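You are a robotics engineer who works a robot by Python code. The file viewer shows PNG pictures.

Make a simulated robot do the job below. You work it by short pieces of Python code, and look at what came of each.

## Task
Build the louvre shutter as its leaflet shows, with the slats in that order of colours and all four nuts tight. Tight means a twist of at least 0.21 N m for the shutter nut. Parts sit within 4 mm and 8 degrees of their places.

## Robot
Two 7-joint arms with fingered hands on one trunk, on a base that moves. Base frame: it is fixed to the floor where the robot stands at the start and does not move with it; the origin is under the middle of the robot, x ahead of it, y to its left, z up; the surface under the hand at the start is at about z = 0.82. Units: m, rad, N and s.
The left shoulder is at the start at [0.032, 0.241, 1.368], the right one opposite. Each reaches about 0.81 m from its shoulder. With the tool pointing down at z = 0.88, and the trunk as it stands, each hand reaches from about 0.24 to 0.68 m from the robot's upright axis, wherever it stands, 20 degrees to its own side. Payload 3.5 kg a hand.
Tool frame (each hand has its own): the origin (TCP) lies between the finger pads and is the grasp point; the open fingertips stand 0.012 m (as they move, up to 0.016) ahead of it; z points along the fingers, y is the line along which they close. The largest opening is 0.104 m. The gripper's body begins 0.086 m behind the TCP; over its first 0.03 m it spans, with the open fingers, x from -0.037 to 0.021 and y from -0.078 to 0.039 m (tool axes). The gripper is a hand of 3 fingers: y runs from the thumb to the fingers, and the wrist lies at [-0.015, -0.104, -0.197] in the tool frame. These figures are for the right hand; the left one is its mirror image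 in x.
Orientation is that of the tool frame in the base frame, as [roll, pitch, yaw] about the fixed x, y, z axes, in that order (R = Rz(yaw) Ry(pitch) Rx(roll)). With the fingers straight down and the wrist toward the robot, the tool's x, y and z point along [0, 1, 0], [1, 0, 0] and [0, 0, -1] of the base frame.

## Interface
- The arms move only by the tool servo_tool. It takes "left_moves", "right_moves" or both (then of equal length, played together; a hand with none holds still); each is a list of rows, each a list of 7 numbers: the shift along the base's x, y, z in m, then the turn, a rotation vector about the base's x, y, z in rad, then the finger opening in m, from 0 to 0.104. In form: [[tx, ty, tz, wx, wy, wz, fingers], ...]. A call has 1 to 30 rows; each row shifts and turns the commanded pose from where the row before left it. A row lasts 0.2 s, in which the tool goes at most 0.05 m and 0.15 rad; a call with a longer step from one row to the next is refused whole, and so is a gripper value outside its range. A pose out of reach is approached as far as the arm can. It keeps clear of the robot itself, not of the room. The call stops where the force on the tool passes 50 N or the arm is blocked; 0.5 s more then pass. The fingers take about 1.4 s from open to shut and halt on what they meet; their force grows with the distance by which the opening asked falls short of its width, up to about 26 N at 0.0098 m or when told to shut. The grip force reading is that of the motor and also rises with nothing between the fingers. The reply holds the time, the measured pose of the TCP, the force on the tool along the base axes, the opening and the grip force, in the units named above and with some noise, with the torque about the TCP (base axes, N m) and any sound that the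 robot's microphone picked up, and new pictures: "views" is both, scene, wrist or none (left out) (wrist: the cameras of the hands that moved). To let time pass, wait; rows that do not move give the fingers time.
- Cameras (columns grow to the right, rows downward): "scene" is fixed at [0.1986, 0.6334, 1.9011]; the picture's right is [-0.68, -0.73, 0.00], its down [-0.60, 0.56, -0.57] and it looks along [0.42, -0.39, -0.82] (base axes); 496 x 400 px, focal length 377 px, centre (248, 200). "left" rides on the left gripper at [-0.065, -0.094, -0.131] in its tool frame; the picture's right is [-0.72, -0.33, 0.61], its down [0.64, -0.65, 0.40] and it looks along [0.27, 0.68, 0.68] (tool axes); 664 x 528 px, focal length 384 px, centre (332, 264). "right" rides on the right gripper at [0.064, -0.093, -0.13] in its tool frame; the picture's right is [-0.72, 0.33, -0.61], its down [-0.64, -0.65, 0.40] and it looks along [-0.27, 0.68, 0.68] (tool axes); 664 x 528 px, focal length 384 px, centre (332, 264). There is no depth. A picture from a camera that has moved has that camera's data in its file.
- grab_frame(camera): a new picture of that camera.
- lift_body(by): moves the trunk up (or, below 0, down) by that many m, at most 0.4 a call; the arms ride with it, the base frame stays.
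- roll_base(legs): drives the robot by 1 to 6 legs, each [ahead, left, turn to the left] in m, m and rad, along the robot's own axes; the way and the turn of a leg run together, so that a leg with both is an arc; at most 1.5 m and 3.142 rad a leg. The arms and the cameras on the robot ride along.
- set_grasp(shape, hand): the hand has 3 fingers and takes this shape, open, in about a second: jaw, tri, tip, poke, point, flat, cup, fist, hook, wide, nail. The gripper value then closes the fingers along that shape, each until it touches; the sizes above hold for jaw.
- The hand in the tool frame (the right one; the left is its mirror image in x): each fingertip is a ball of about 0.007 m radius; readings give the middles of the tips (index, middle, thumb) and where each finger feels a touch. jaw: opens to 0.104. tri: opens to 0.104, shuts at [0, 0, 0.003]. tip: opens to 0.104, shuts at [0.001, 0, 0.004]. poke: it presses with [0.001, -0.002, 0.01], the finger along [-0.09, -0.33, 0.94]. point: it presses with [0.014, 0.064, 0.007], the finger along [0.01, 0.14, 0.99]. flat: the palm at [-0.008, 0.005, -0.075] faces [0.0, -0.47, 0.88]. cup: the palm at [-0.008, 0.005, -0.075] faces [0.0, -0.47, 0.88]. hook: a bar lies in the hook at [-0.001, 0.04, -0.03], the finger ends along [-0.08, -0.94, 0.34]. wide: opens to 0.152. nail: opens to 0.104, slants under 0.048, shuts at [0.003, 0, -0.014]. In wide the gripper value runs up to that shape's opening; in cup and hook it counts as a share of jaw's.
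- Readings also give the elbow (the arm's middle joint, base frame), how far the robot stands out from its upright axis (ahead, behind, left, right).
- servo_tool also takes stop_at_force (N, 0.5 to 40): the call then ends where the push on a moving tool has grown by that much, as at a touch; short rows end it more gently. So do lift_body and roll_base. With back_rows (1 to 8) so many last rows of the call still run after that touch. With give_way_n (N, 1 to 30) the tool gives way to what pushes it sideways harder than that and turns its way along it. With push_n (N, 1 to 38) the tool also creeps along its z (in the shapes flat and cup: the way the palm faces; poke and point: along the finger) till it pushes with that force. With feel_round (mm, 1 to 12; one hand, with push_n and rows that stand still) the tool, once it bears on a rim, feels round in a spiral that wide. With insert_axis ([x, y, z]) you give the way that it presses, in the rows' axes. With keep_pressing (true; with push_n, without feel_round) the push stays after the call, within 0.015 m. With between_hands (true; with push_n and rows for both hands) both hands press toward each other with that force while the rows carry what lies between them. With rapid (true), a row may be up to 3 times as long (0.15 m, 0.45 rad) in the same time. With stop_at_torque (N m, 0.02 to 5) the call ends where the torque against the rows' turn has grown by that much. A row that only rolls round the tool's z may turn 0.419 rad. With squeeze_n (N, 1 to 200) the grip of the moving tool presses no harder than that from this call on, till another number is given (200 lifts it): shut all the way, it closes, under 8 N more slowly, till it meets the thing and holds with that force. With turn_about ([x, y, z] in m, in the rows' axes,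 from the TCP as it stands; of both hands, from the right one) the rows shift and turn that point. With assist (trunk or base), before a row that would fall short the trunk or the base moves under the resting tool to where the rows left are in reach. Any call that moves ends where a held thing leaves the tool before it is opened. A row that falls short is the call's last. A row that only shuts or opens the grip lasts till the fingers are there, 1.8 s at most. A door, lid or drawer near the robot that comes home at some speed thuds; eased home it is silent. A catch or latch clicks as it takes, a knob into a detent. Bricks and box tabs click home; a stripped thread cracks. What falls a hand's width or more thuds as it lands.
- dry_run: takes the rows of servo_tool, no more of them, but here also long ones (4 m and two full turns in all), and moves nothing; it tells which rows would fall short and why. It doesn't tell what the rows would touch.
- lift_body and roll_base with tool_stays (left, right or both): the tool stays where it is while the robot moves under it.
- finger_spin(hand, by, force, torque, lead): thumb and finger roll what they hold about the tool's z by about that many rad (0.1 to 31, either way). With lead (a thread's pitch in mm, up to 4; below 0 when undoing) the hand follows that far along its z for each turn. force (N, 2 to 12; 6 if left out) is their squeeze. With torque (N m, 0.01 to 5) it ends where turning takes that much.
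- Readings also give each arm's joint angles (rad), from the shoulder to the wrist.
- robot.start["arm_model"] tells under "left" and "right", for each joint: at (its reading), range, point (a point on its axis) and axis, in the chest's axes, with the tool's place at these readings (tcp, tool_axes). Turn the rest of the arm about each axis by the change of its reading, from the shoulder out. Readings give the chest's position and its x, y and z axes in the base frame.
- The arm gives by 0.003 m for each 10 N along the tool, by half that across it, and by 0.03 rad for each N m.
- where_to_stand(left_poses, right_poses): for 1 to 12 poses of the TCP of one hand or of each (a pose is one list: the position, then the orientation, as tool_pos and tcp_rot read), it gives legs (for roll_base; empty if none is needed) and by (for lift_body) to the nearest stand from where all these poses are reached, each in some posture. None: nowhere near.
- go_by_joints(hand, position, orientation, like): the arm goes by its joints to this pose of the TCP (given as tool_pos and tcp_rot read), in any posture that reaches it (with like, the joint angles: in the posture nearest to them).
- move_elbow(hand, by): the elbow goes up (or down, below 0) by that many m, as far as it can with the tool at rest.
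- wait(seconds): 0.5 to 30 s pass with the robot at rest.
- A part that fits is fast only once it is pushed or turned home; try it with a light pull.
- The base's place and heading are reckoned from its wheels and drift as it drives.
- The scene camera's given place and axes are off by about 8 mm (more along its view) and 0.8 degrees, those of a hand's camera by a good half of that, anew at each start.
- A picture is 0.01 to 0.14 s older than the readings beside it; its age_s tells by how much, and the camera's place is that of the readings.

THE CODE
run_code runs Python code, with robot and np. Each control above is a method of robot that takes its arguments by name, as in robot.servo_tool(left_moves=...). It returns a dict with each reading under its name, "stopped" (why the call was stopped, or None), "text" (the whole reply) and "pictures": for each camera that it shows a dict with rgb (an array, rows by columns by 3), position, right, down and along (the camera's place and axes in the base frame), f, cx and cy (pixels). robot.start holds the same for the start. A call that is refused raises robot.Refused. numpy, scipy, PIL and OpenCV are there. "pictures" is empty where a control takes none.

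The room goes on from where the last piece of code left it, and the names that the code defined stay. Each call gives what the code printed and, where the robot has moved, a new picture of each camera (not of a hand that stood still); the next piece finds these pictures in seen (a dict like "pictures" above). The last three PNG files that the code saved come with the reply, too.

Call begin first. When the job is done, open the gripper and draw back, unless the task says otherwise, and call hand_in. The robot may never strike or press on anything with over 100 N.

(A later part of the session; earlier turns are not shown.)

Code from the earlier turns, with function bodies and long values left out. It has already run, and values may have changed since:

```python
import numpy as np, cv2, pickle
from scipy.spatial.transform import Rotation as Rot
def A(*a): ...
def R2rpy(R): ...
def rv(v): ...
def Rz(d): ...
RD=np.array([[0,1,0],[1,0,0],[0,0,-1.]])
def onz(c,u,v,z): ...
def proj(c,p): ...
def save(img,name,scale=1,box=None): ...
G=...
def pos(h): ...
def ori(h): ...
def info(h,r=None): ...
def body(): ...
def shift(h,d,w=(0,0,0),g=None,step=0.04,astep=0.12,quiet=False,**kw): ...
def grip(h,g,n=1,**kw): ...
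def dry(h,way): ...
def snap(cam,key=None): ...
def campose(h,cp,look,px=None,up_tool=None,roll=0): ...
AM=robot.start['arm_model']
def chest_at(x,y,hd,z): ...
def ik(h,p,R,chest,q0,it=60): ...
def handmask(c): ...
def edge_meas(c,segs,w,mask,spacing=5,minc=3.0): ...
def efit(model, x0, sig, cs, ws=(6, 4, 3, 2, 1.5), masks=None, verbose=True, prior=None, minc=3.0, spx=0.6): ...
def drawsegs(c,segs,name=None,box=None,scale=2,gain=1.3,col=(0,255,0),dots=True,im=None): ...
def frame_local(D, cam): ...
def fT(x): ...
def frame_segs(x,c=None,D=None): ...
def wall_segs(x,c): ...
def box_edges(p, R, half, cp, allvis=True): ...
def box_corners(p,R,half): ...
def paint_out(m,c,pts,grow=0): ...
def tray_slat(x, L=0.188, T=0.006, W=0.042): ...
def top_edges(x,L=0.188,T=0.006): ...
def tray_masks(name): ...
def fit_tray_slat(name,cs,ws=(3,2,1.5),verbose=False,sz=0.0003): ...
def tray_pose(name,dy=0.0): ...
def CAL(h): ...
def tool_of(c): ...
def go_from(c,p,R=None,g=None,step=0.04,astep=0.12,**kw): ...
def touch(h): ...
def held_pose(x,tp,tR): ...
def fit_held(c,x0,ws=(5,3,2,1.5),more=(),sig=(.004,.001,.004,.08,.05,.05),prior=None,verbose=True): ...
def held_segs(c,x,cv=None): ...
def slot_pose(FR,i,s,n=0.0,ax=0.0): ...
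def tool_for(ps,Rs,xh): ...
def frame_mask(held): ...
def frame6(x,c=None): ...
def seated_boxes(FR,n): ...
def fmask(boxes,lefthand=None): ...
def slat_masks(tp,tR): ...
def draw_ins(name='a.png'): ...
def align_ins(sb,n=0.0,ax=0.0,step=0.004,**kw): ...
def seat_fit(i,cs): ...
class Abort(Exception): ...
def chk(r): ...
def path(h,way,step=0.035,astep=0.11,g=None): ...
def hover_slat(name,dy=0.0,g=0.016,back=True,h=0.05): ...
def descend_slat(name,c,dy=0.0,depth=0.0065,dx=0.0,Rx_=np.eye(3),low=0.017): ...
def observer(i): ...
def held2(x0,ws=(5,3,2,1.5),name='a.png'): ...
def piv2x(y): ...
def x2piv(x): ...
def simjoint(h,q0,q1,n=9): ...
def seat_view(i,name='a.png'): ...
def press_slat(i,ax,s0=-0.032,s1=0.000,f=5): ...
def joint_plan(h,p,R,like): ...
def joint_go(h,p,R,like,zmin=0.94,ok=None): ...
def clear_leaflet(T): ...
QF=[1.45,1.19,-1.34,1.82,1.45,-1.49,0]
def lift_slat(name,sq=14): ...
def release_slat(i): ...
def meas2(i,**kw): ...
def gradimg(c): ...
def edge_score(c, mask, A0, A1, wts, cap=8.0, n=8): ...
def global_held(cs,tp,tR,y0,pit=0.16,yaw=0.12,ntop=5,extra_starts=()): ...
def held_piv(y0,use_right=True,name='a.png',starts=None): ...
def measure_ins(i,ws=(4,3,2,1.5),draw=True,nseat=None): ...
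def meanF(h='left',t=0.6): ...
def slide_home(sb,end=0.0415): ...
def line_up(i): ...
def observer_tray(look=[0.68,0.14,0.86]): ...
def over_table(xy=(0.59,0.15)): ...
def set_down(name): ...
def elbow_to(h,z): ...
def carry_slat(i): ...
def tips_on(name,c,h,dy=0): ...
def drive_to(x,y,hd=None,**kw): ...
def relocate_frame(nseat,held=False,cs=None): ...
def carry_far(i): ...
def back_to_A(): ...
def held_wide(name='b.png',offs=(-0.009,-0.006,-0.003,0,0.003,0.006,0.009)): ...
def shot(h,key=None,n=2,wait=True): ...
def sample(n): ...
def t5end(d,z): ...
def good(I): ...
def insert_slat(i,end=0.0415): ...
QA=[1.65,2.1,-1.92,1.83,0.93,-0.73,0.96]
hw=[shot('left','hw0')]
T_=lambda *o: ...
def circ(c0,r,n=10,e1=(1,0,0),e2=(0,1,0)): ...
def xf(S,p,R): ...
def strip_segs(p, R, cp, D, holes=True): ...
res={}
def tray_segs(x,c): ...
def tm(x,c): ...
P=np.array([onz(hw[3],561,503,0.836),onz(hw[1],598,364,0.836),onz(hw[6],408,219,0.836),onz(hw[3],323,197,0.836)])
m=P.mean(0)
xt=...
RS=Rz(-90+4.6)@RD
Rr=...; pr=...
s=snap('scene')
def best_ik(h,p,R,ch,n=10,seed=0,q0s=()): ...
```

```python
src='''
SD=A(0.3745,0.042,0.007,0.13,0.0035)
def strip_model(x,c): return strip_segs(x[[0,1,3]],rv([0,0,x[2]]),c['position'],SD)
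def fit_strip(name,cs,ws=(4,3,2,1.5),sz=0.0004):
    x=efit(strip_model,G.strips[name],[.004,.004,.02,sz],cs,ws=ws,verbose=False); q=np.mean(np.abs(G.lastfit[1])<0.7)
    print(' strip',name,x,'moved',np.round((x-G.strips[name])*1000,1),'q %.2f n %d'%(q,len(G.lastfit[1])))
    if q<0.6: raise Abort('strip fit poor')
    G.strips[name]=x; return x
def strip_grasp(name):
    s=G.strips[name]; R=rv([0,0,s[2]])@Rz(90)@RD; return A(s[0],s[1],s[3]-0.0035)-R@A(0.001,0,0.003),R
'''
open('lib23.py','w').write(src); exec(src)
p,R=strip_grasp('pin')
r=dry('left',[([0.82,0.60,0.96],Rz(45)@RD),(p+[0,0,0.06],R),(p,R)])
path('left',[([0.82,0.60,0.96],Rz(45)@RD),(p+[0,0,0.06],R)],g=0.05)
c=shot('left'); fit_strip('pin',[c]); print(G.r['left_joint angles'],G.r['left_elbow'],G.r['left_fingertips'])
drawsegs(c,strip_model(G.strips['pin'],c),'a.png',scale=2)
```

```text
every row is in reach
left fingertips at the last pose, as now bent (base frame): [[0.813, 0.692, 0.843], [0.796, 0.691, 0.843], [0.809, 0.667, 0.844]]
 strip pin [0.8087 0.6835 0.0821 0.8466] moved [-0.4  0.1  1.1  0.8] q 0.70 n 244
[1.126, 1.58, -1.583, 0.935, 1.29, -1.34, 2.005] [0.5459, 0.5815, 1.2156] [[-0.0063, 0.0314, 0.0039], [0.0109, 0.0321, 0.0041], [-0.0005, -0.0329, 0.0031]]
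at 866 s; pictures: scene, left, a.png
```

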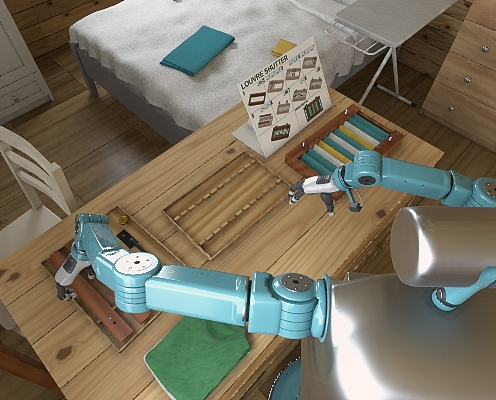

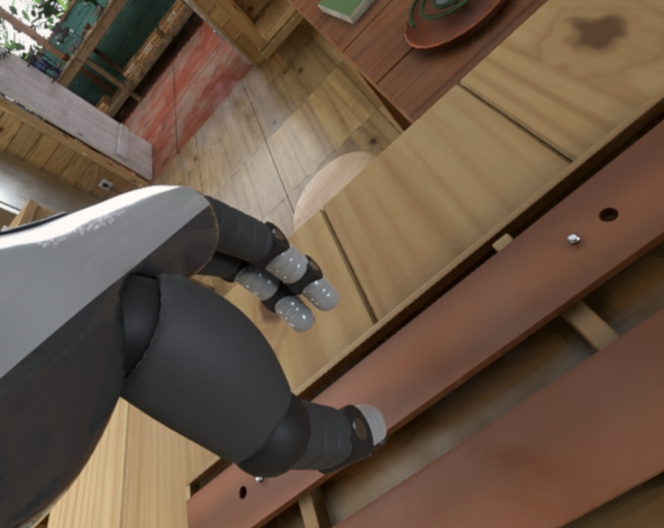

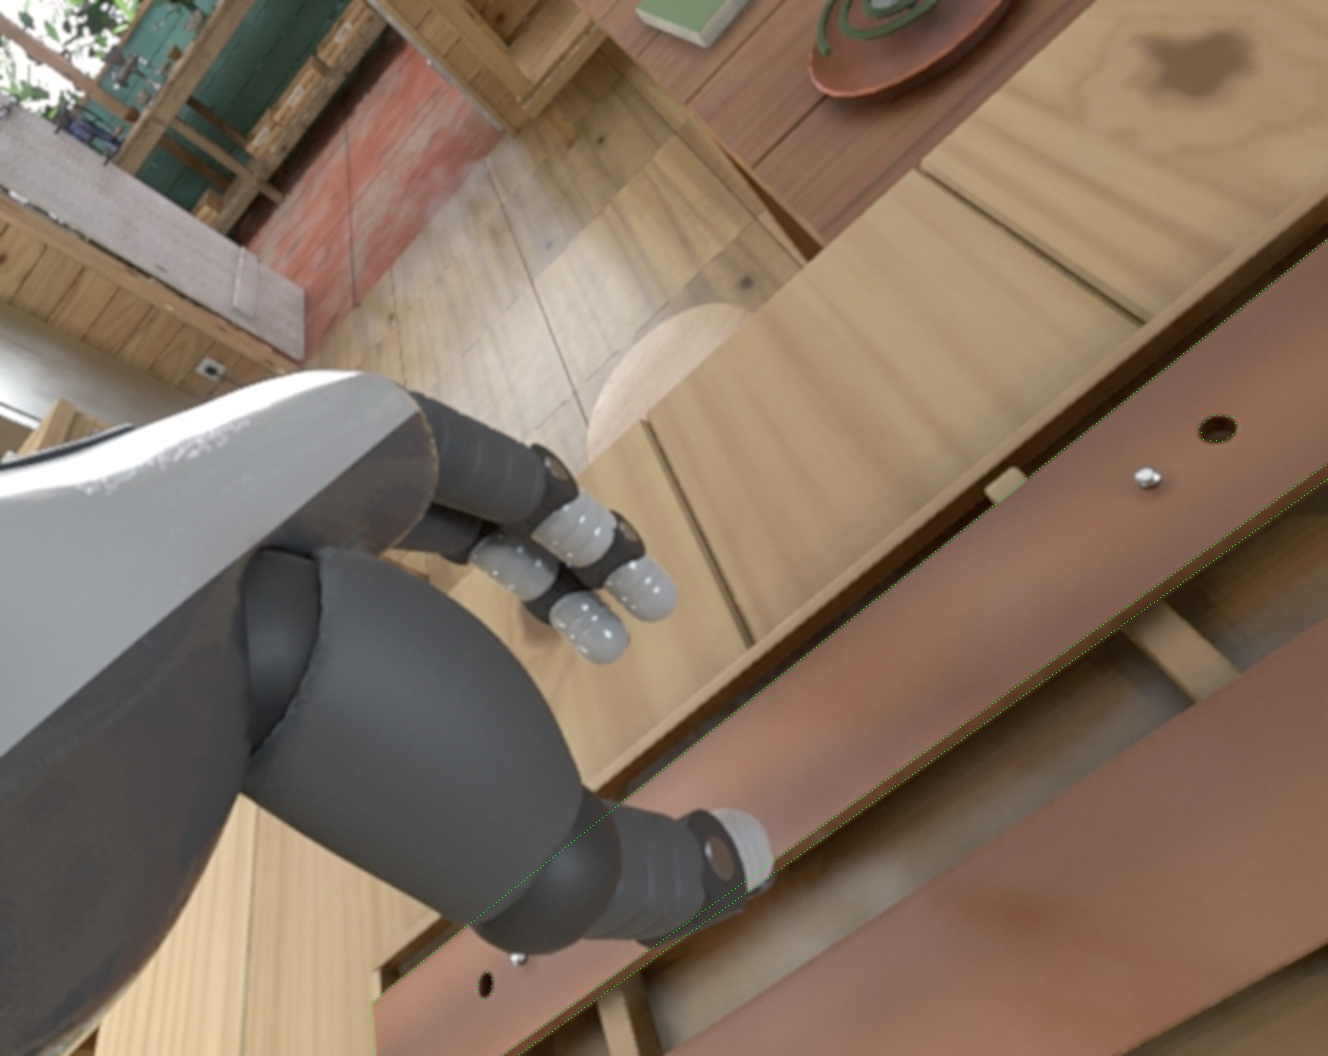

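```python
src='''
if 'handmask0' not in globals(): handmask0=handmask
def handmask(c):
    w=c['tips'][0][1]-c['tips'][2][1] if 'tips' in c else 0.118
    if c['hand']=='left' and 0.035<w<0.075:
        m=np.full((528,664),255,np.uint8)
        cv2.fillPoly(m,[np.int32([[0,215],[180,178],[220,195],[290,225],[328,262],[350,300],[348,322],[320,348],[295,348],[272,320],[266,310],[300,380],[360,385],[390,420],[390,450],[330,478],[270,482],[230,465],[125,402],[88,455],[30,528],[0,528]])],0)
        return m
    return handmask0(c)
'''
open('lib24.py','w').write(src); exec(src)
x=efit(lambda x,c:strip_segs(x[[0,1,3]],rv([0,0,x[2]]),c['position'],x[4:]),np.r_[G.strips['pin'],SD],[.002,.002,.01,.002,.004,.002,.002,.001,.001],[c,hw[1],hw[2],hw[3],hw[4]],ws=(3,2,1.5))
x=efit(lambda x,c:strip_segs(x[[0,1,3]],rv([0,0,x[2]]),c['position'],x[4:]),np.r_[G.strips['pin'],SD],[.002,.002,.01,.002,.0003,.0003,.002,.0002,.001],[c],ws=(3,2,1.5))
```

```text
fit n 957 med 0.23 in 0.82 x [0.8084 0.6832 0.0822 0.847  0.3732 0.042  0.008  0.1299 0.0037] sd [0.1297 0.0434 0.1885 0.1018 0.2785 0.0436 0.1182 0.1452 0.1084]
fit n 263 med 0.05 in 0.98 x [0.8085 0.6839 0.0821 0.8458 0.3744 0.0422 0.0081 0.13   0.0037] sd [0.2068 0.1274 0.2629 0.2666 0.2919 0.078  0.1304 0.1786 0.136 ]
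at 866 s; pictures: none, as the robot has not moved
```

```python
src='''
SD=A(0.374,0.042,0.008,0.13,0.0037)
def strip_grasp(name):
    s=G.strips[name]; R=rv([0,0,s[2]])@Rz(90)@RD; return A(s[0],s[1],s[3]-0.004)-R@A(0.001,-0.0005,0.0033),R
def descend_strip(name,c):
    G.strips[name][3]=0.846; fit_strip(name,[c]); p,R=strip_grasp(name)
    chk(go_from(c,p+[0,0,0.02],R,step=0.012,quiet=True))
    for k in range(3):
        c=shot('left'); fit_strip(name,[c]); p,R=strip_grasp(name); tp,tR=tool_of(c); e=R.T@(tp-p); print(' hover err',np.round(e*1000,1),np.round(np.degrees(Rot.from_matrix(R.T@tR).as_rotvec()),1))
        if abs(e[1])<0.0012: break
        chk(go_from(c,p+[0,0,0.02],R,quiet=True))
    r=go_from(c,p,R,step=0.004,stop_at_force=3,quiet=True)
    for k in range(3):
        c=shot('left'); fit_strip(name,[c]); p,R=strip_grasp(name); tp,tR=tool_of(c); e=R.T@(tp-p); print(' astride err',np.round(e*1000,1),np.round(np.degrees(Rot.from_matrix(R.T@tR).as_rotvec()),1),G.r['left_mean force'],touch('left'))
        if abs(e[2])<0.0008 and abs(e[1])<0.0012 and abs(e[0])<0.002: break
        go_from(c,p,R,step=0.002,stop_at_force=3,quiet=True)
    return c
'''
open('lib25.py','w').write(src); exec(src)
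c=descend_strip('pin',c)
drawsegs(c,strip_model(G.strips['pin'],c),'a.png',scale=2)
```

```text
strip pin [0.8085 0.6834 0.0822 0.8466] moved [-0.3 -0.   0.   0.6] q 0.97 n 261
 strip pin [0.8075 0.683  0.0795 0.8464] moved [-0.9 -0.5 -2.6 -0.2] q 0.98 n 257
 hover err [  0.7  -2.4 -21.4] [0.2 0.1 0. ]
 strip pin [0.8085 0.683  0.0817 0.8456] moved [ 0.9  0.   2.1 -0.8] q 0.96 n 263
 hover err [ -0.1   1.6 -19.4] [-0.5 -0.   0.1]
 strip pin [0.8081 0.6836 0.0813 0.8463] moved [-0.3  0.6 -0.4  0.7] q 0.98 n 266
 hover err [  0.   -0.3 -20.9] [0.2 0.1 0.1]
 strip pin [0.8084 0.683  0.0823 0.8464] moved [ 0.3 -0.6  1.   0.1] q 0.98 n 248
 astride err [-0.5  0.3 -0.6] [0.2 0.  0.1] [0.36, -0.09, 0.13] []
at 871 s; pictures: scene, left, a.png
```

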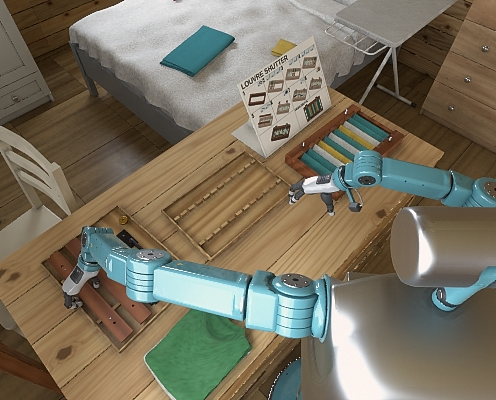

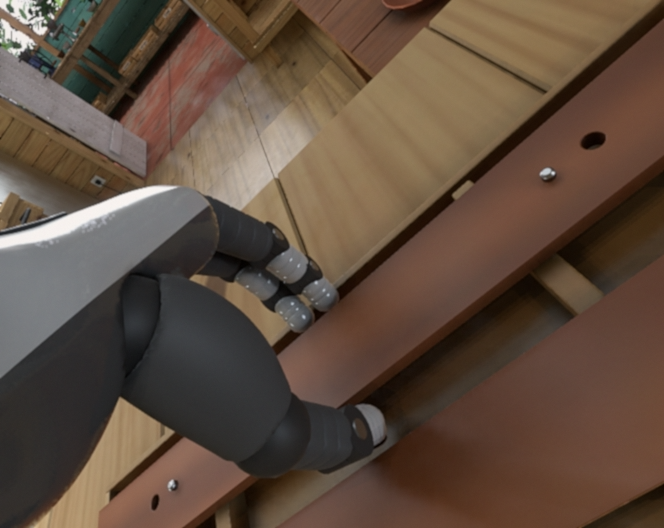

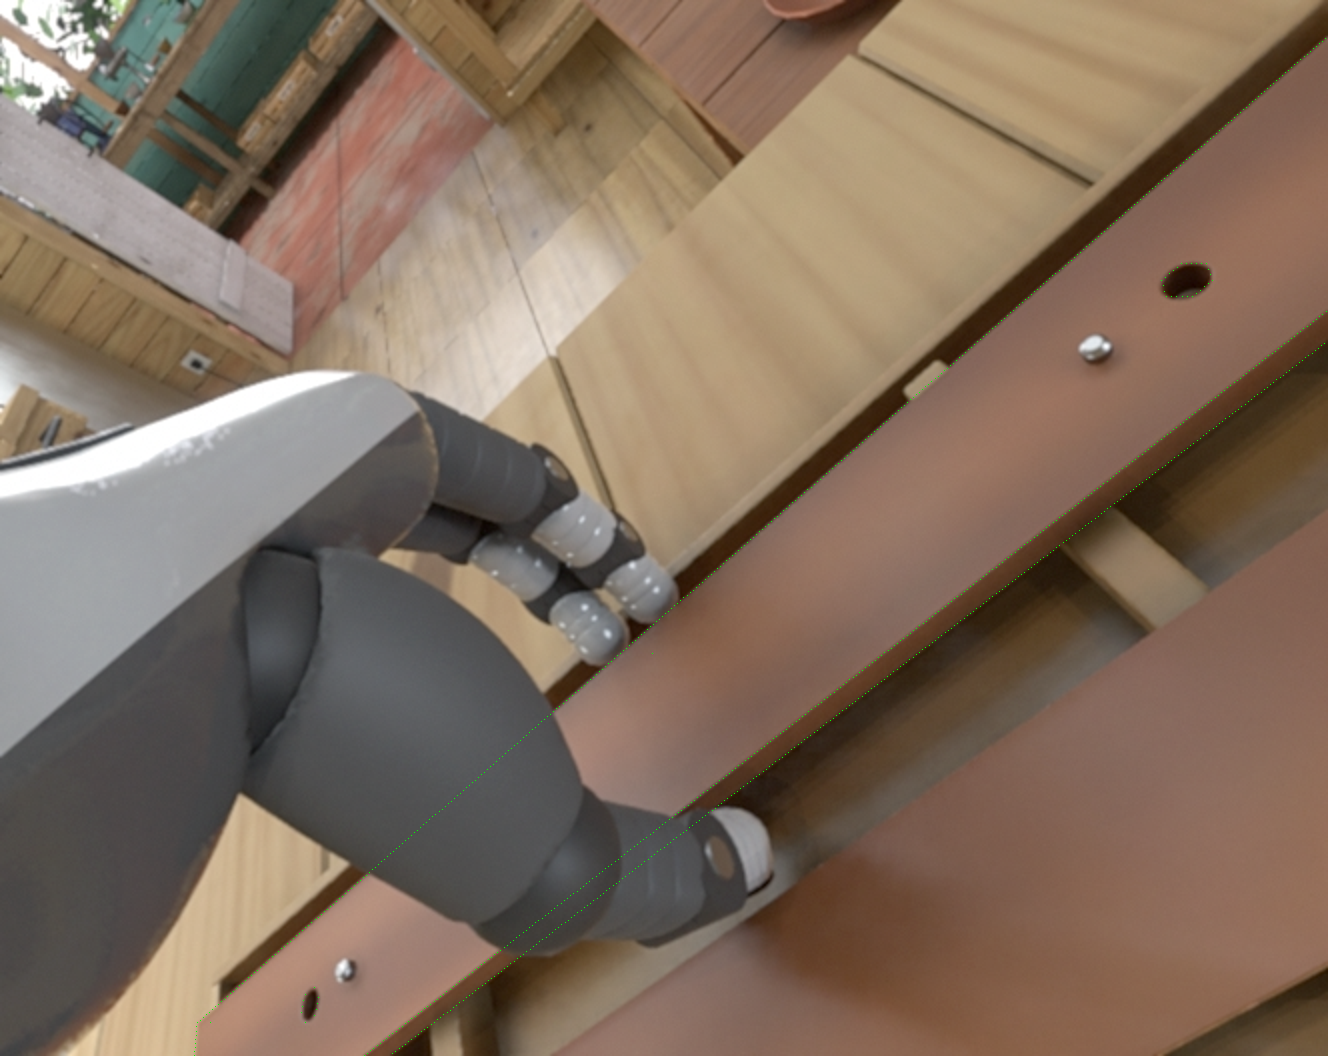

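```python
src='''
FL=np.diag([1.,-1,-1])
def hpose(x,tp,tR): return tp+tR@x[:3],tR@rv(x[3:6])@FL
def hrel(p,R,tp,tR): return np.r_[tR.T@(p-tp),Rot.from_matrix(tR.T@R@FL).as_rotvec()]
def htool(p,R,x):
    tR=R@FL@rv(x[3:6]).T; return p-tR@x[:3],tR
def fit_hstrip(cs,x0,tp,tR,ws=(4,3,2,1.5),masks=None,multi=True):
    best=None
    for d in ([(0,0),(0.03,0),(-0.03,0),(0,0.03),(0,-0.03),(0.06,0),(-0.06,0)] if multi else [(0,0)]):
        x=efit(lambda x,cc:strip_segs(*hpose(x,tp,tR),cc['position'],SD),x0+A(0,0,0,0,d[0],d[1]),(.003,.002,.002,.08,.08,.08),cs,ws=ws,masks=masks,prior=x0,verbose=False)
        rr=G.lastfit[1]; s=np.sum(np.exp(-0.5*(rr/0.5)**2)); q=np.mean(np.abs(rr)<0.7)
        if best is None or s>best[0]: best=(s,x,q)
        if q>0.93 and len(rr)>200: break
    return best[1],best[2],best[0]
def see_hstrip(name=None):
    c=shot('left'); tp,tR=tool_of(c); x,q,s=fit_hstrip([c],G.xs,tp,tR,ws=(7,5,3,2,1.5)); G.xs=x; G.cl=c
    print(G.r['t'],'held',np.round(x[:3]*1000,1),np.round(np.degrees(x[3:]),2),'q %.2f s %d'%(q,s),'gf',G.r['left_finger_force'],'Fz',G.r['left_mean force'][2])
    if name: drawsegs(c,strip_segs(*hpose(x,tp,tR),c['position'],SD),name,scale=2)
    return x
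'''
open('lib26.py','w').write(src); exec(src)
s=G.strips['pin']; G.xs=hrel(s[[0,1,3]],rv([0,0,s[2]]),*tool_of(c)); print(G.xs)
grip('left',0.0,1,squeeze_n=15); see_hstrip()
chk(shift('left',[0,0,0.010],step=0.003,stop_at_force=5))
for k in range(5): see_hstrip('a.png')
```

```text
[ 0.0015 -0.0008 -0.0001 -0.0006  0.0056  3.1402]
L t 872.7 p [0.8111, 0.6833, 0.8459] rpy [-179.8   -0.1 -175.4] F [0.5, 0.3, 1.1] M [0.03, 0.02, -0.01] w 0.0361 gf 14.8 
   | left_mean force: [-0.03, 0.1, 0.05]
   | left_touch: [[-0.0065, 0.0209, 0.0039], [0.0115, 0.0209, 0.0036], [-0.0001, -0.0205, 0.0028]]
   | right_mean force: [0.03, 0.04, -0.26]
   | left joints allow a turn about the tool's z of: [1.222, -0.175]
873.2 held [ 1.5 -0.7  0.2] [  0.06   0.74 179.48] q 0.98 s 235 gf 14.7 Fz -0.06
L t 874.4 p [0.8097, 0.6847, 0.8568] rpy [-179.8   -0.1 -175.4] F [1.3, 0.4, -0.3] M [0.01, 0.01, 0.0] w 0.0357 gf 14.8 
   | left_touch: [[-0.0057, 0.0197, 0.0038], [0.0113, 0.02, 0.005], [0.0006, -0.0214, 0.003]]
   | left joints allow a turn about the tool's z of: [1.222, -0.175]
874.9 held [ 1.5 -0.7  0.6] [ -0.05   0.17 180.  ] q 0.99 s 242 gf 15.8 Fz -0.42
875.4 held [ 1.4 -0.7  0.6] [ -0.04   0.18 180.  ] q 0.99 s 242 gf 14.5 Fz -1.08
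875.9 held [ 1.4 -0.7  0.6] [ -0.05   0.21 180.  ] q 0.99 s 242 gf 14.4 Fz -0.32
876.4 held [ 1.4 -0.7  0.6] [ -0.06   0.17 180.01] q 0.99 s 242 gf 14.9 Fz -1.37
877.0 held [ 1.4 -0.7  0.6] [ -0.06   0.17 180.  ] q 0.99 s 242 gf 14.8 Fz -1.18
at 877 s; pictures: scene, left, a.png
```

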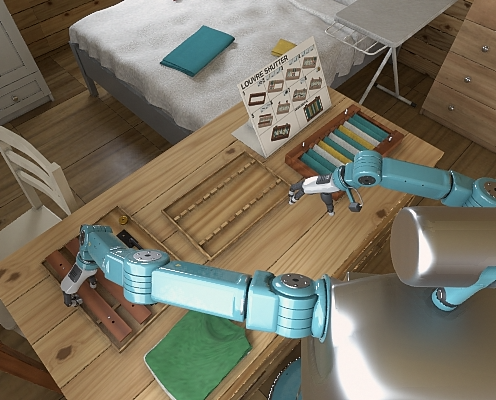

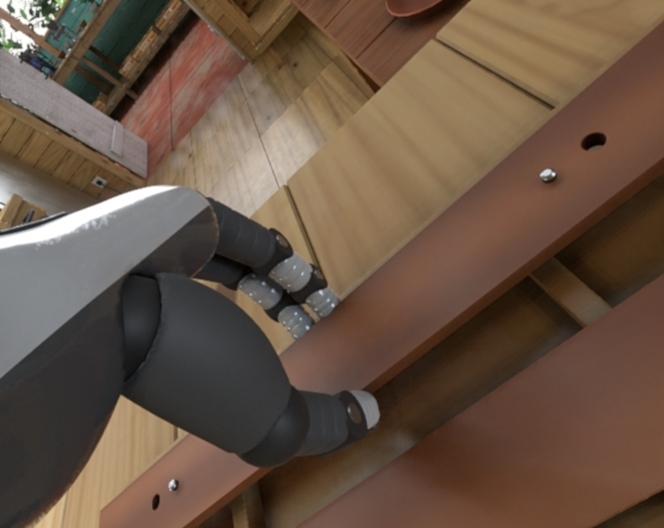

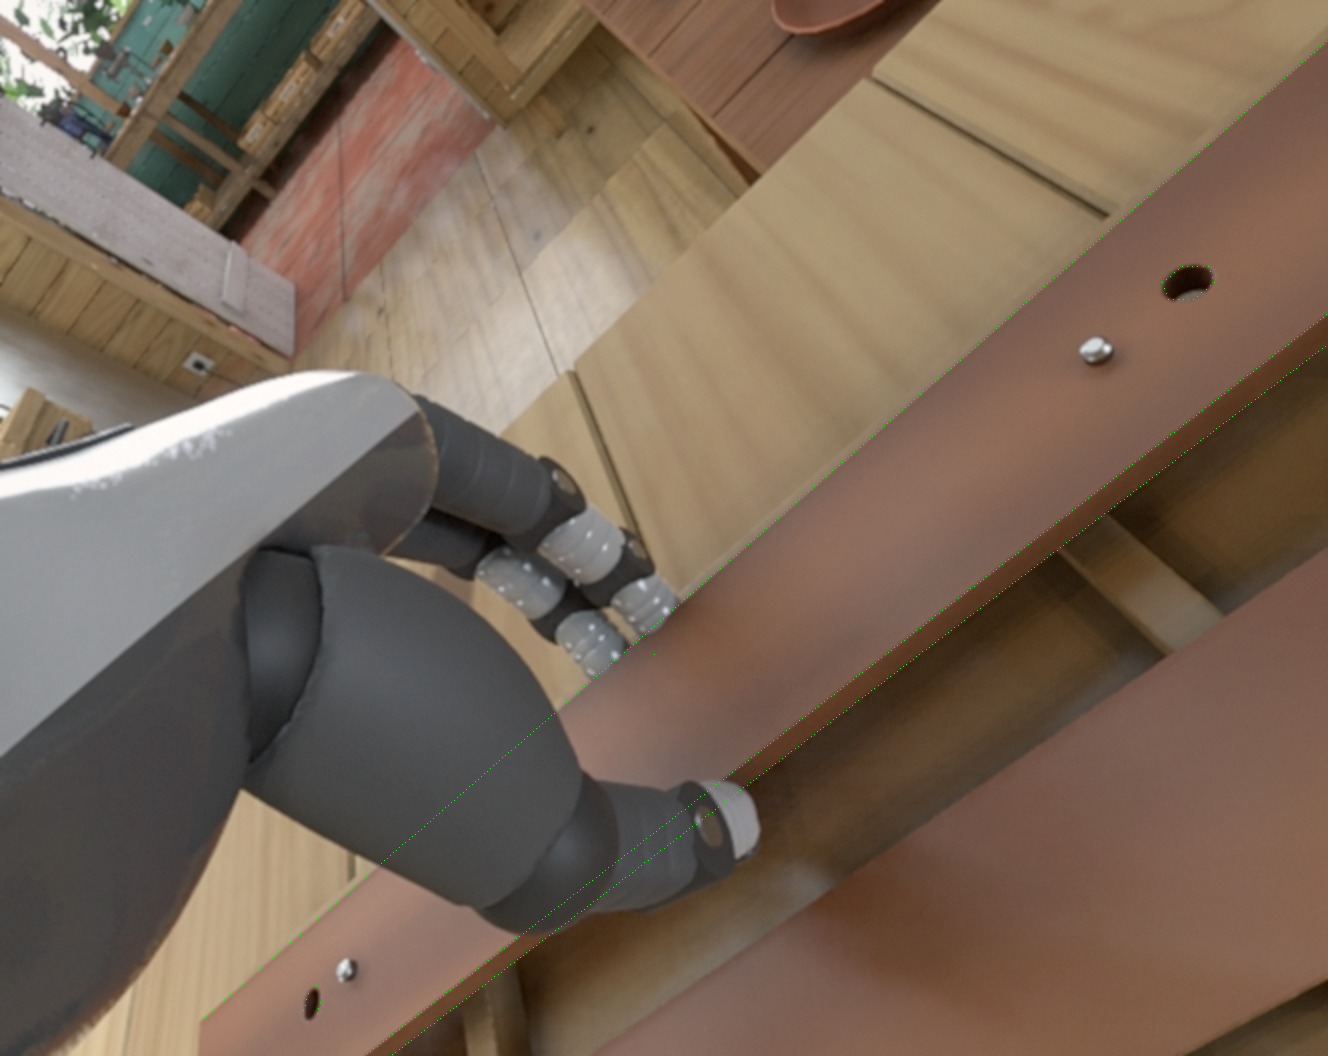

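```python
tp,tR=tool_of(G.cl); p,R=hpose(G.xs,tp,tR); G.xs=hrel(p,R@Rz(180),tp,tR); print(G.xs)
chk(shift('left',[0,0,0.03],step=0.008,quiet=True))
path('left',[(pos('left')+[0,0,0.08],ori('left')),([0.78,0.58,0.98],Rz(45)@RD),([0.70,0.46,0.98],RD)],step=0.02,astep=0.07)
see_hstrip(); print(G.r['left_joint angles'],G.r['left_elbow'])
s=snap('scene'); print('dresser',[onz(s,u,v,0).round(2) for u,v in ((422,112),(470,140),(496,150))],'board',[onz(s,u,v,0).round(2) for u,v in ((415,104),(385,87))])
for bx,by,hd in ((0.095,-0.33,-49),(0.10,-0.42,-49),(0.10,-0.50,-49),(0.10,-0.42,-30),(0.10,-0.5,-30),(0.10,-0.42,-10)):
    ch=chest_at(bx,by,hd,1.23); print(bx,by,hd)
    for p in ([0.751,-0.332,0.87],[0.541,-0.332,0.87]):
        o=best_ik('left',p,RD,ch,n=0,q0s=[QA]); print('    ',(round(o[0][0],2),o[0][1].round(2),o[0][2].round(2)) if o else None)
```

```text
[ 0.0014 -0.0007  0.0006 -0.0019 -0.0006  0.0001]
884.7 held [0.7 1.4 4.1] [-2.49  0.02  0.16] q 0.98 s 227 gf 15.2 Fz -0.88
[1.227, 2.129, -1.518, 2.238, 0.846, -0.897, 1.363] [0.4279, 0.6726, 1.2863]
dresser [array([ 0.87, -1.72,  0.  ]), array([ 0.49, -1.72,  0.  ]), array([ 0.32, -1.76, -0.  ])] board [array([ 0.95, -1.76,  0.  ]), array([ 1.22, -1.76,  0.  ])]
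0.095 -0.33 -49
     (np.float64(0.61), array([ 0.94,  1.39, -1.29,  1.9 ,  0.59, -1.16,  1.68]), array([ 0.58, -0.07,  1.18]))
     None
0.1 -0.42 -49
     (np.float64(0.53), array([ 0.85,  1.65, -1.37,  1.98,  0.55, -0.92,  1.74]), array([ 0.55, -0.11,  1.23]))
     None
0.1 -0.5 -49
     (np.float64(0.56), array([ 0.85,  1.83, -1.53,  1.96,  0.48, -0.68,  1.78]), array([ 0.52, -0.16,  1.27]))
     None
0.1 -0.42 -30
     (np.float64(0.77), array([ 1.06,  1.11, -1.3 ,  1.74,  0.6 , -1.13,  1.38]), array([ 0.51, -0.08,  1.14]))
     (np.float64(0.04), array([ 0.74,  1.21, -1.32,  2.47,  0.24, -1.59,  1.84]), array([ 0.48, -0.05,  1.12]))
0.1 -0.5 -30
     (np.float64(0.74), array([ 0.99,  1.32, -1.29,  1.77,  0.65, -0.95,  1.32]), array([ 0.48, -0.11,  1.17]))
     None
0.1 -0.42 -10
     (np.float64(0.9), array([ 1.22,  0.53, -1.35,  1.32,  0.62, -1.11,  1.11]), array([ 0.46, -0.11,  1.11]))
     (np.float64(0.31), array([ 1.05,  0.77, -1.48,  2.2 ,  0.35, -1.56,  1.6 ]), array([ 0.42, -0.04,  1.09]))
at 885 s; pictures: scene, left
```

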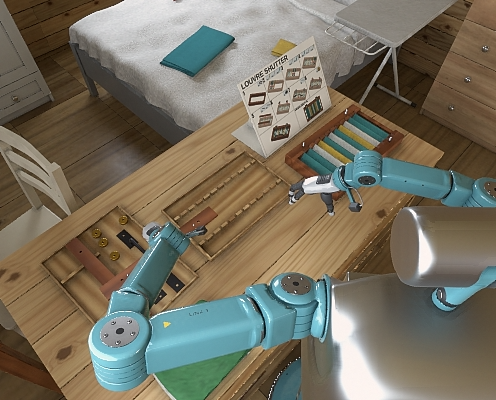

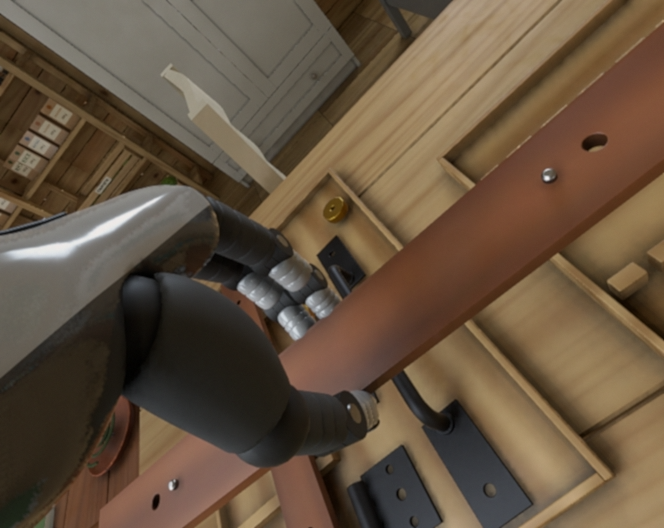

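```python
c=G.cl; tp,tR=tool_of(c); xs0=A(0.0014,-0.0007,0.0006,-0.0019,-0.0006,0.0001)
ims=[]
for box in ((500,60,664,220),(80,420,244,528)):
    im=drawsegs(c,strip_segs(*hpose(G.xs,tp,tR),c['position'],SD),box=box,scale=7,col=(255,0,0))
    im=drawsegs(c,strip_segs(*hpose(xs0,tp,tR),c['position'],SD),box=box,scale=7,im=im); ims.append(np.array(im))
save(ims[0],'a.png'); save(ims[1],'b.png')
x,q,s=fit_hstrip([c],xs0,tp,tR,ws=(2,1.5),multi=False); print(x,q,s)
```

```text
[ 0.0007  0.0013  0.004  -0.0428  0.0004  0.0027] 0.9793388429752066 227.91783462562572
at 885 s; pictures: a.png, b.png
```

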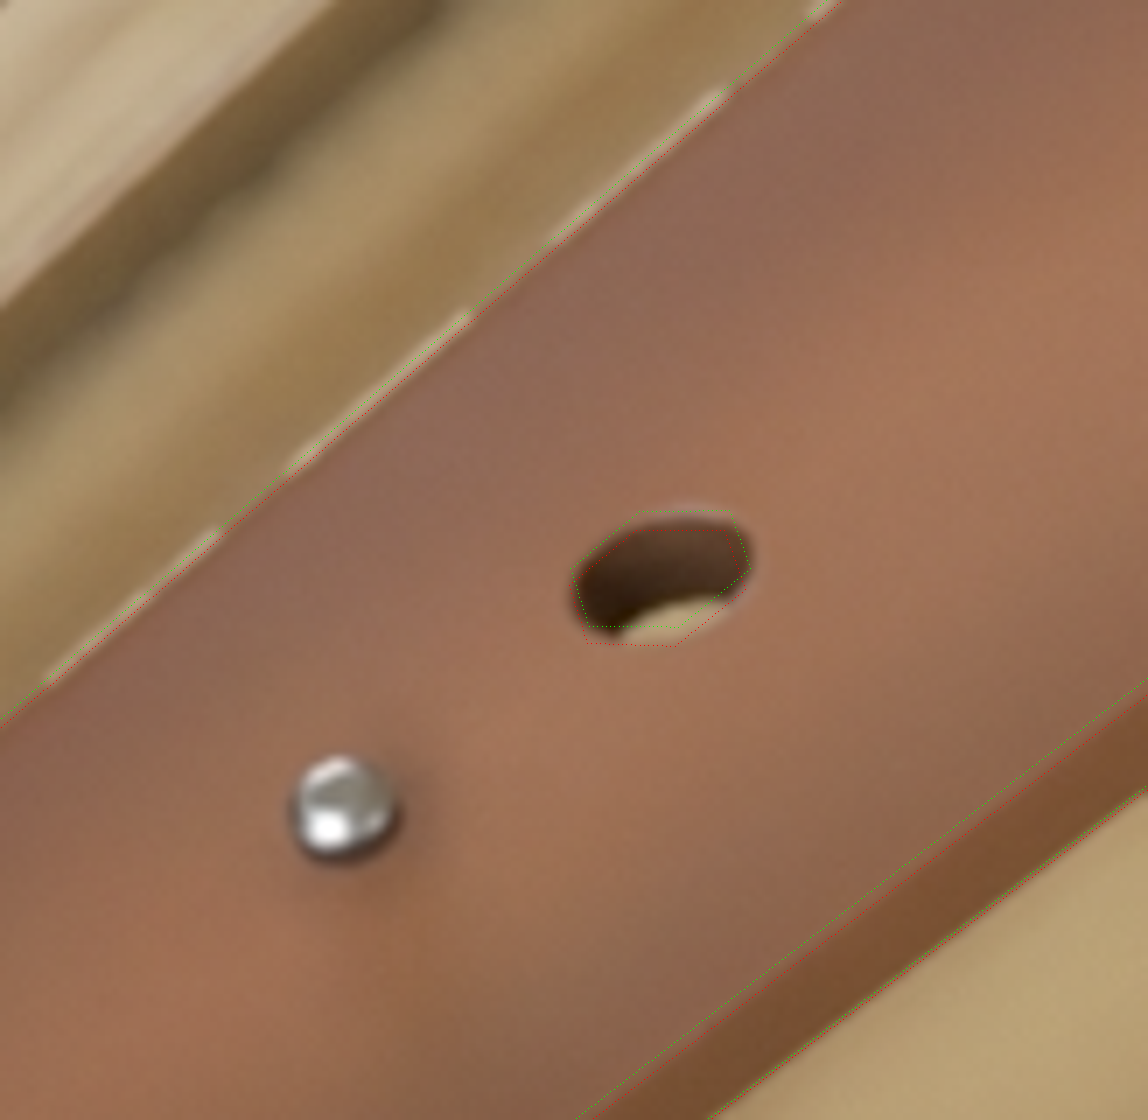

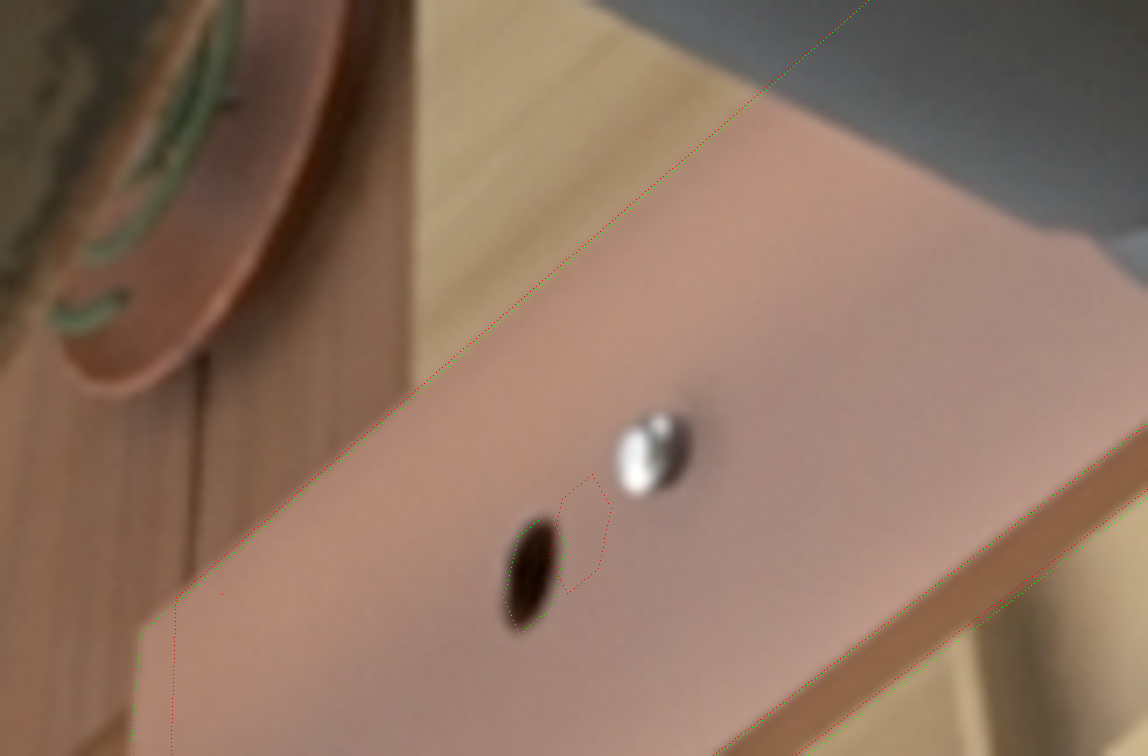

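```python
src='''
def ring(c,p,R,r,n=12,keep=None):
    # short tangents of a circle, each about 6.5 px long in camera c
    t=(np.arange(n)+.5)*2*np.pi/n; U=np.cos(t)[:,None]*R[:,0]+np.sin(t)[:,None]*R[:,1]; Tn=-np.sin(t)[:,None]*R[:,0]+np.cos(t)[:,None]*R[:,1]
    P=A(p)+r*U; k=np.linalg.norm(proj(c,P+1e-4*Tn)-proj(c,P),axis=1)/1e-4; h=(3.25/np.maximum(k,1e-6))[:,None]
    if keep is not None: h=h*keep(U)[:,None]
    return list(zip(P-h*Tn,P+h*Tn))
def strip_segs2(p,R,c):
    L,W,T,hs,hr=SD; B=box_edges(p-R[:,2]*T/2,R,(L/2,W/2,T/2),c['position'])
    return B+B[4:]*2+(ring(c,p+R[:,0]*hs,R,hr)+ring(c,p-R[:,0]*hs,R,hr))*3
def fit_hstrip(cs,x0,tp,tR,ws=(4,3,2,1.5),masks=None,multi=True,sig=(.002,.0007,.0007,.04,.08,.08)):
    best=None
    for d in ([(0,0),(0.025,0),(-0.025,0),(0,0.025),(0,-0.025),(0.05,0),(-0.05,0),(0.075,0),(-0.075,0)] if multi else [(0,0)]):
        x=efit(lambda x,cc:strip_segs2(*hpose(x,tp,tR),cc),x0+A(0,0,0,0,d[0],d[1]),sig,cs,ws=ws,masks=masks,prior=np.r_[G.xs0[:3],x0[3:]],verbose=False)
        rr=G.lastfit[1]; s=np.sum(np.exp(-0.5*(rr/0.5)**2)); q=np.mean(np.abs(rr)<0.7)
        if best is None or s>best[0]: best=(s,x,q)
        if q>0.88 and len(rr)>280*len(cs): break
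    return best[1],best[2],best[0]
def see_hstrip(name=None):
    c=shot('left'); tp,tR=tool_of(c); x,q,s=fit_hstrip([c],G.xs,tp,tR,ws=(4,3,2,1.5)); G.xs=x; G.cl=c
    print(G.r['t'],'held',np.round(x[:3]*1000,1),np.round(np.degrees(x[3:]),2),'q %.2f s %d'%(q,s),'gf',G.r['left_finger_force'],'Fz',G.r['left_mean force'][2])
    if name: drawsegs(c,strip_segs2(*hpose(x,tp,tR),c),name,scale=2)
    return x
'''
open('lib27.py','w').write(src); exec(src)
G.xs=xs0.copy(); G.xs0=xs0.copy(); see_hstrip()
info('right'); body()
for bx,by,hd in ((0.095,-0.42,-30),(0.095,-0.42,-15),(0.06,-0.42,-15),(0.0,-0.42,-15),(0.0,-0.42,-30),(-0.05,-0.42,-49)):
    ch=chest_at(bx,by,hd,1.23); print(bx,by,hd)
    for p in ([0.751,-0.332,0.87],[0.541,-0.332,0.87]):
        o=best_ik('left',p,RD,ch,n=0,q0s=[QA]); print('    ',(round(o[0][0],2),o[0][1].round(2),o[0][2].round(2)) if o else None)
```

```text
885.2 held [ 1.  -0.2  1.5] [-0.75  0.32 -0.07] q 0.88 s 230 gf 15.5 Fz -0.93
R t 885.2 p [0.4926, 0.0806, 1.0225] rpy [179.7  -0.1 114.7] F [0.8, -0.4, -0.7] M [0.02, 0.01, 0.0] w 0.1033 gf 0.1 
base [0.0792, 0.289, -0.858] chest [0.1072, 0.2595, 1.2298] lean 6.3 travel [-0.324, 0.43] out [0.468, 0.24, 0.641, 0.295]
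0.095 -0.42 -30
     (np.float64(0.8), array([ 1.07,  1.1 , -1.3 ,  1.72,  0.61, -1.12,  1.37]), array([ 0.51, -0.08,  1.14]))
     (np.float64(0.05), array([ 0.75,  1.21, -1.32,  2.46,  0.25, -1.58,  1.83]), array([ 0.47, -0.05,  1.13]))
0.095 -0.42 -15
     (np.float64(0.89), array([ 1.19,  0.67, -1.34,  1.41,  0.62, -1.12,  1.17]), array([ 0.47, -0.1 ,  1.12]))
     (np.float64(0.25), array([ 1.  ,  0.88, -1.45,  2.26,  0.33, -1.57,  1.64]), array([ 0.43, -0.04,  1.1 ]))
0.06 -0.42 -15
     (np.float64(0.96), array([ 1.23,  0.58, -1.32,  1.2 ,  0.67, -1.04,  1.05]), array([ 0.45, -0.13,  1.12]))
     (np.float64(0.36), array([ 1.04,  0.87, -1.43,  2.15,  0.39, -1.49,  1.58]), array([ 0.4 , -0.04,  1.1 ]))
0.0 -0.42 -15
     (np.float64(0.64), array([ 1.3 ,  0.36, -1.29,  0.67,  0.81, -0.86,  0.75]), array([ 0.4 , -0.2 ,  1.13]))
     (np.float64(0.58), array([ 1.1 ,  0.83, -1.4 ,  1.93,  0.47, -1.35,  1.46]), array([ 0.35, -0.05,  1.11]))
0.0 -0.42 -30
     (np.float64(1.05), array([ 1.17,  0.9 , -1.28,  1.2 ,  0.76, -0.95,  1.04]), array([ 0.44, -0.14,  1.13]))
     (np.float64(0.34), array([ 0.93,  1.22, -1.32,  2.17,  0.43, -1.34,  1.65]), array([ 0.39, -0.05,  1.14]))
-0.05 -0.42 -49
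     (np.float64(1.21), array([ 0.98,  1.36, -1.27,  1.24,  0.94, -0.75,  1.09]), array([ 0.43, -0.17,  1.18]))
     (np.float64(0.31), array([ 0.81,  1.71, -1.43,  2.21,  0.41, -1.04,  1.93]), array([ 0.39, -0.1 ,  1.24]))
at 885 s; pictures: scene
```

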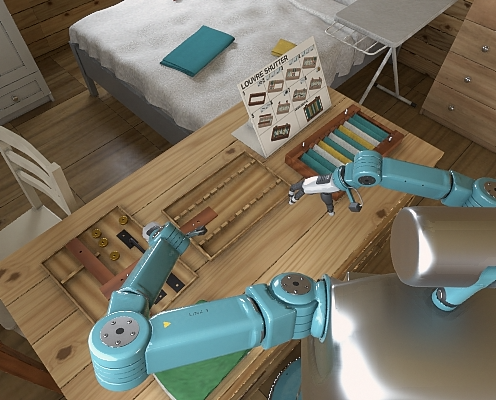

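```python
drive_to(0.07,-0.40)
path('right',[(pos('right')+[-0.05,-0.12,0.02],Rz(-20)@ori('right'))])
drive_to(G.r['robot x, y, heading'][0],G.r['robot x, y, heading'][1],-18)
info('left'); info('right')
pr,Rr=campose('right',[0.40,-0.53,1.06],[0.751,-0.462,0.885],px=(315,205)); print(pr,np.degrees(R2rpy(Rr)))
path('right',[(pr,Rr)])
path('left',[([0.60,-0.10,0.98],Rz(15)@RD),([0.70,-0.28,0.97],RD),([0.745,-0.332,0.945],RD)],step=0.025,astep=0.07)
print(G.r['left_joint angles'],G.r['left_elbow'],G.r['right_joint angles'],G.r['right_elbow'])
see_hstrip()
```

```text
base [0.0688, -0.4027, -0.864] chest [0.0932, -0.4323, 1.2303] lean 6.3 travel [-0.324, 0.43] out [0.468, 0.24, 0.64, 0.295]
base [0.0701, -0.4027, -0.304] chest [0.1069, -0.4147, 1.2303] lean 6.2 travel [-0.324, 0.43] out [0.547, 0.24, 0.64, 0.361]
L t 892.6 p [0.5058, 0.0662, 0.9795] rpy [179.6   0.1 122. ] F [0.0, -0.3, -0.6] M [0.0, -0.02, 0.01] w 0.0356 gf 15.3 
R t 892.6 p [0.5492, -0.4928, 1.0406] rpy [179.9  -0.3 126.5] F [0.2, -0.4, 0.2] M [0.0, -0.02, 0.0] w 0.1033 gf 0.1 
[ 0.5381 -0.5508  0.9577] [166.8151   2.3416 110.8572]
[1.356, 0.723, -1.34, 1.473, 0.754, -1.25, 1.127] [0.4725, -0.0908, 1.1579] [1.299, 0.534, -1.48, 1.97, 0.538, -1.012, 0.923] [0.2579, -0.8516, 1.1307]
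898.8 held [0.9 0.9 3. ] [-1.16 -0.41  0.17] q 0.91 s 234 gf 14.8 Fz -0.67
at 899 s; pictures: scene, right, left
```

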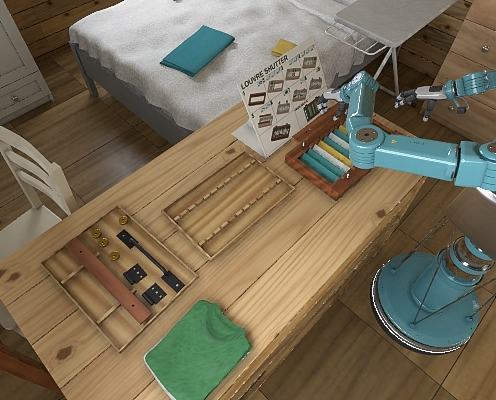

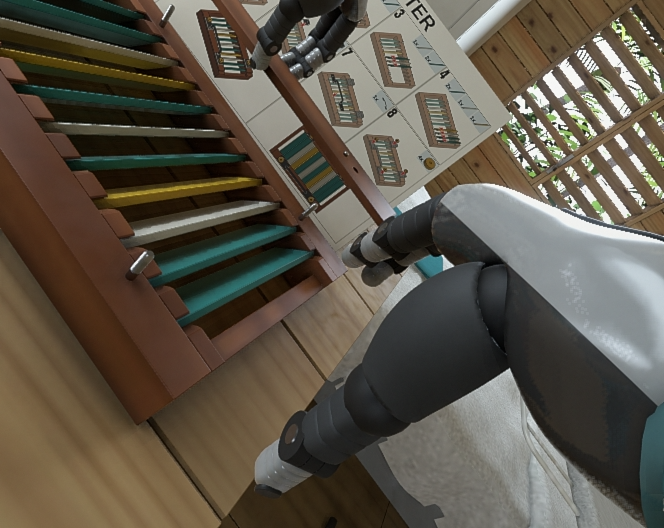

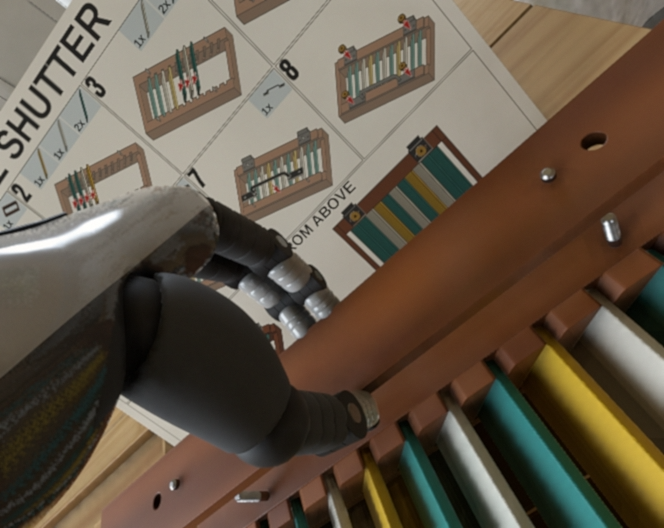

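```python
src='''
def cyl_segs(c,p,R,r,z0,z1,n=10,top=True):
    ax=R[:,2]; v=c['position']-p; v=v-ax*(v@ax); d=np.linalg.norm(v); v/=d; w=np.cross(ax,v); ca=r/d; sa=np.sqrt(1-ca*ca)
    S=[(p+ax*z0+r*(ca*v+s*sa*w),p+ax*z1+r*(ca*v+s*sa*w)) for s in (-1,1)]
    return S+(ring(c,p+ax*z1,R,r,n) if top else [])
STUD=A(0.104,0.130,0.0,0.021)
def stud_pos(FR,sx,sy):
    p,R=(fT(FR) if len(FR)==4 else f6T(FR)); return p+R@A(sx*STUD[0],sy*STUD[1]+STUD[2],0),R
def f6T(x): return A(x[0],x[1],x[3]),rv([x[4],x[5],0])@rv([0,0,x[2]])
def lh_out(m,c,tp,tR):
    if c['hand']=='right': paint_out(m,c,[tp+tR@A(a,b,z) for a in(-.02,.025) for b,z in ((-.042,.012),(.042,.012),(-.06,-.06),(.065,-.04),(.04,-.1),(-.1,-.2))])
    return m
def fmask2(boxes,tp,tR):
    def f(x,c):
        m=handmask(c)
        for b in boxes: paint_out(m,c,b,3)
        return lh_out(m,c,tp,tR)
    return f
def sbox(p,R): return box_corners(p-R[:,2]*SD[2]/2,R,SD[:3]/2)
'''
open('lib28.py','w').write(src); exec(src)
print(touch('left'),G.r['left_fingertips'],G.D)
cl=shot('left'); cr=shot('right'); tp,tR=tool_of(cl); boxes=[sbox(*hpose(G.xs,tp,tR))]
fr=efit(frame_segs,G.FR,[.01,.01,.02,.0007],[cr],ws=(10,7,5,3,2,1.5),masks=fmask2(boxes,tp,tR))
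fl=efit(frame_segs,fr,[.003,.003,.005,.0007],[cl],ws=(5,3,2,1.5),masks=fmask2(boxes,tp,tR))
ims=[]
for c,f,sx,sy in ((cl,fl,1,-1),(cl,fl,1,1),(cr,fr,1,-1),(cr,fr,1,1),(cr,fr,-1,-1)):
    p,R=stud_pos(f,sx,sy); u,v=proj(c,p+[0,0,0.01]); box=(int(u)-25,int(v)-25,int(u)+25,int(v)+25)
    ims.append(np.array(drawsegs(c,cyl_segs(c,p,R,0.003,0,STUD[3])+ring(c,p,R,0.003)+frame_segs(f),box=box,scale=8)))
ims.append(ims[-1]*0); save(np.vstack([np.hstack(ims[:3]),np.hstack(ims[3:])]),'a.png')
drawsegs(cl,frame_segs(fl),'b.png',scale=2)
```

```text
['left_touch: [[-0.0058, 0.0199, 0.0042], [0.0106, 0.0209, 0.0039], [0.0, -0.0215, 0.0024]]'] [[-0.0058, 0.024, 0.0044], [0.011, 0.0245, 0.0042], [0.0002, -0.0272, 0.003]] [0.1249 0.2045 0.0829 0.095  0.1437 0.0105 0.031  0.1876]
fit n 221 med 0.17 in 0.87 x [ 0.6438 -0.3367 -0.0092  0.866 ] sd [0.154  0.1977 0.6664 0.1526]
fit n 60 med 0.28 in 0.72 x [ 0.6429 -0.336  -0.0062  0.866 ] sd [0.1353 0.2598 0.7946 0.3244]
Traceback (most recent call last):
  File "code147", line 29, in <module>
    ims.append(np.array(drawsegs(c,cyl_segs(c,p,R,0.003,0,STUD[3])+ring(c,p,R,0.003)+frame_segs(f),box=box,scale=8)))
                                   ~~~~~~~~~~~~~~~~~~~~~~~~~~~~~~~~~~~~~~~~~~~~~~~~~^~~~~~~~~~~~~~
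ValueError: operands could not be broadcast together with shapes (24,2,3) (74,2,3)
at 899 s; pictures: scene
```

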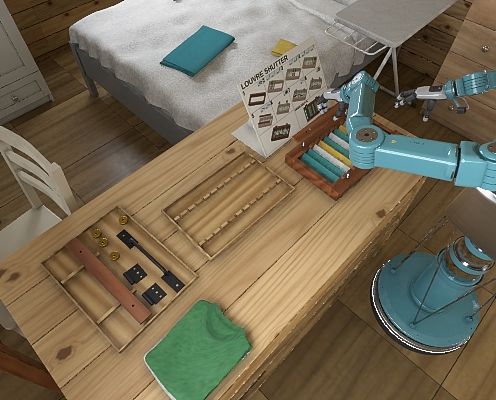

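```python
ims=[]
for c,f,sx,sy in ((cl,fl,1,-1),(cl,fl,1,1),(cr,fr,1,-1),(cr,fr,1,1),(cr,fr,-1,-1)):
    p,R=stud_pos(f,sx,sy); u,v=proj(c,p+[0,0,0.01]); box=(int(u)-25,int(v)-25,int(u)+25,int(v)+25)
    ims.append(np.array(drawsegs(c,cyl_segs(c,p,R,0.003,0,STUD[3])+ring(c,p,R,0.003)+list(frame_segs(f)),box=box,scale=8)))
ims.append(ims[-1]*0); save(np.vstack([np.hstack(ims[:3]),np.hstack(ims[3:])]),'a.png')
im=drawsegs(cl,frame_segs(fl),scale=2); drawsegs(cl,strip_segs2(*hpose(G.xs,tp,tR),cl),'b.png',scale=2,im=im,col=(255,0,0))
box=(140,0,440,260); im=drawsegs(cr,frame_segs(fr),box=box,scale=4); drawsegs(cr,strip_segs2(*hpose(G.xs,tp,tR),cr),'c.png',box=box,scale=4,im=im,col=(255,0,0))
```

```text
at 899 s; pictures: a.png, b.png, c.png
```

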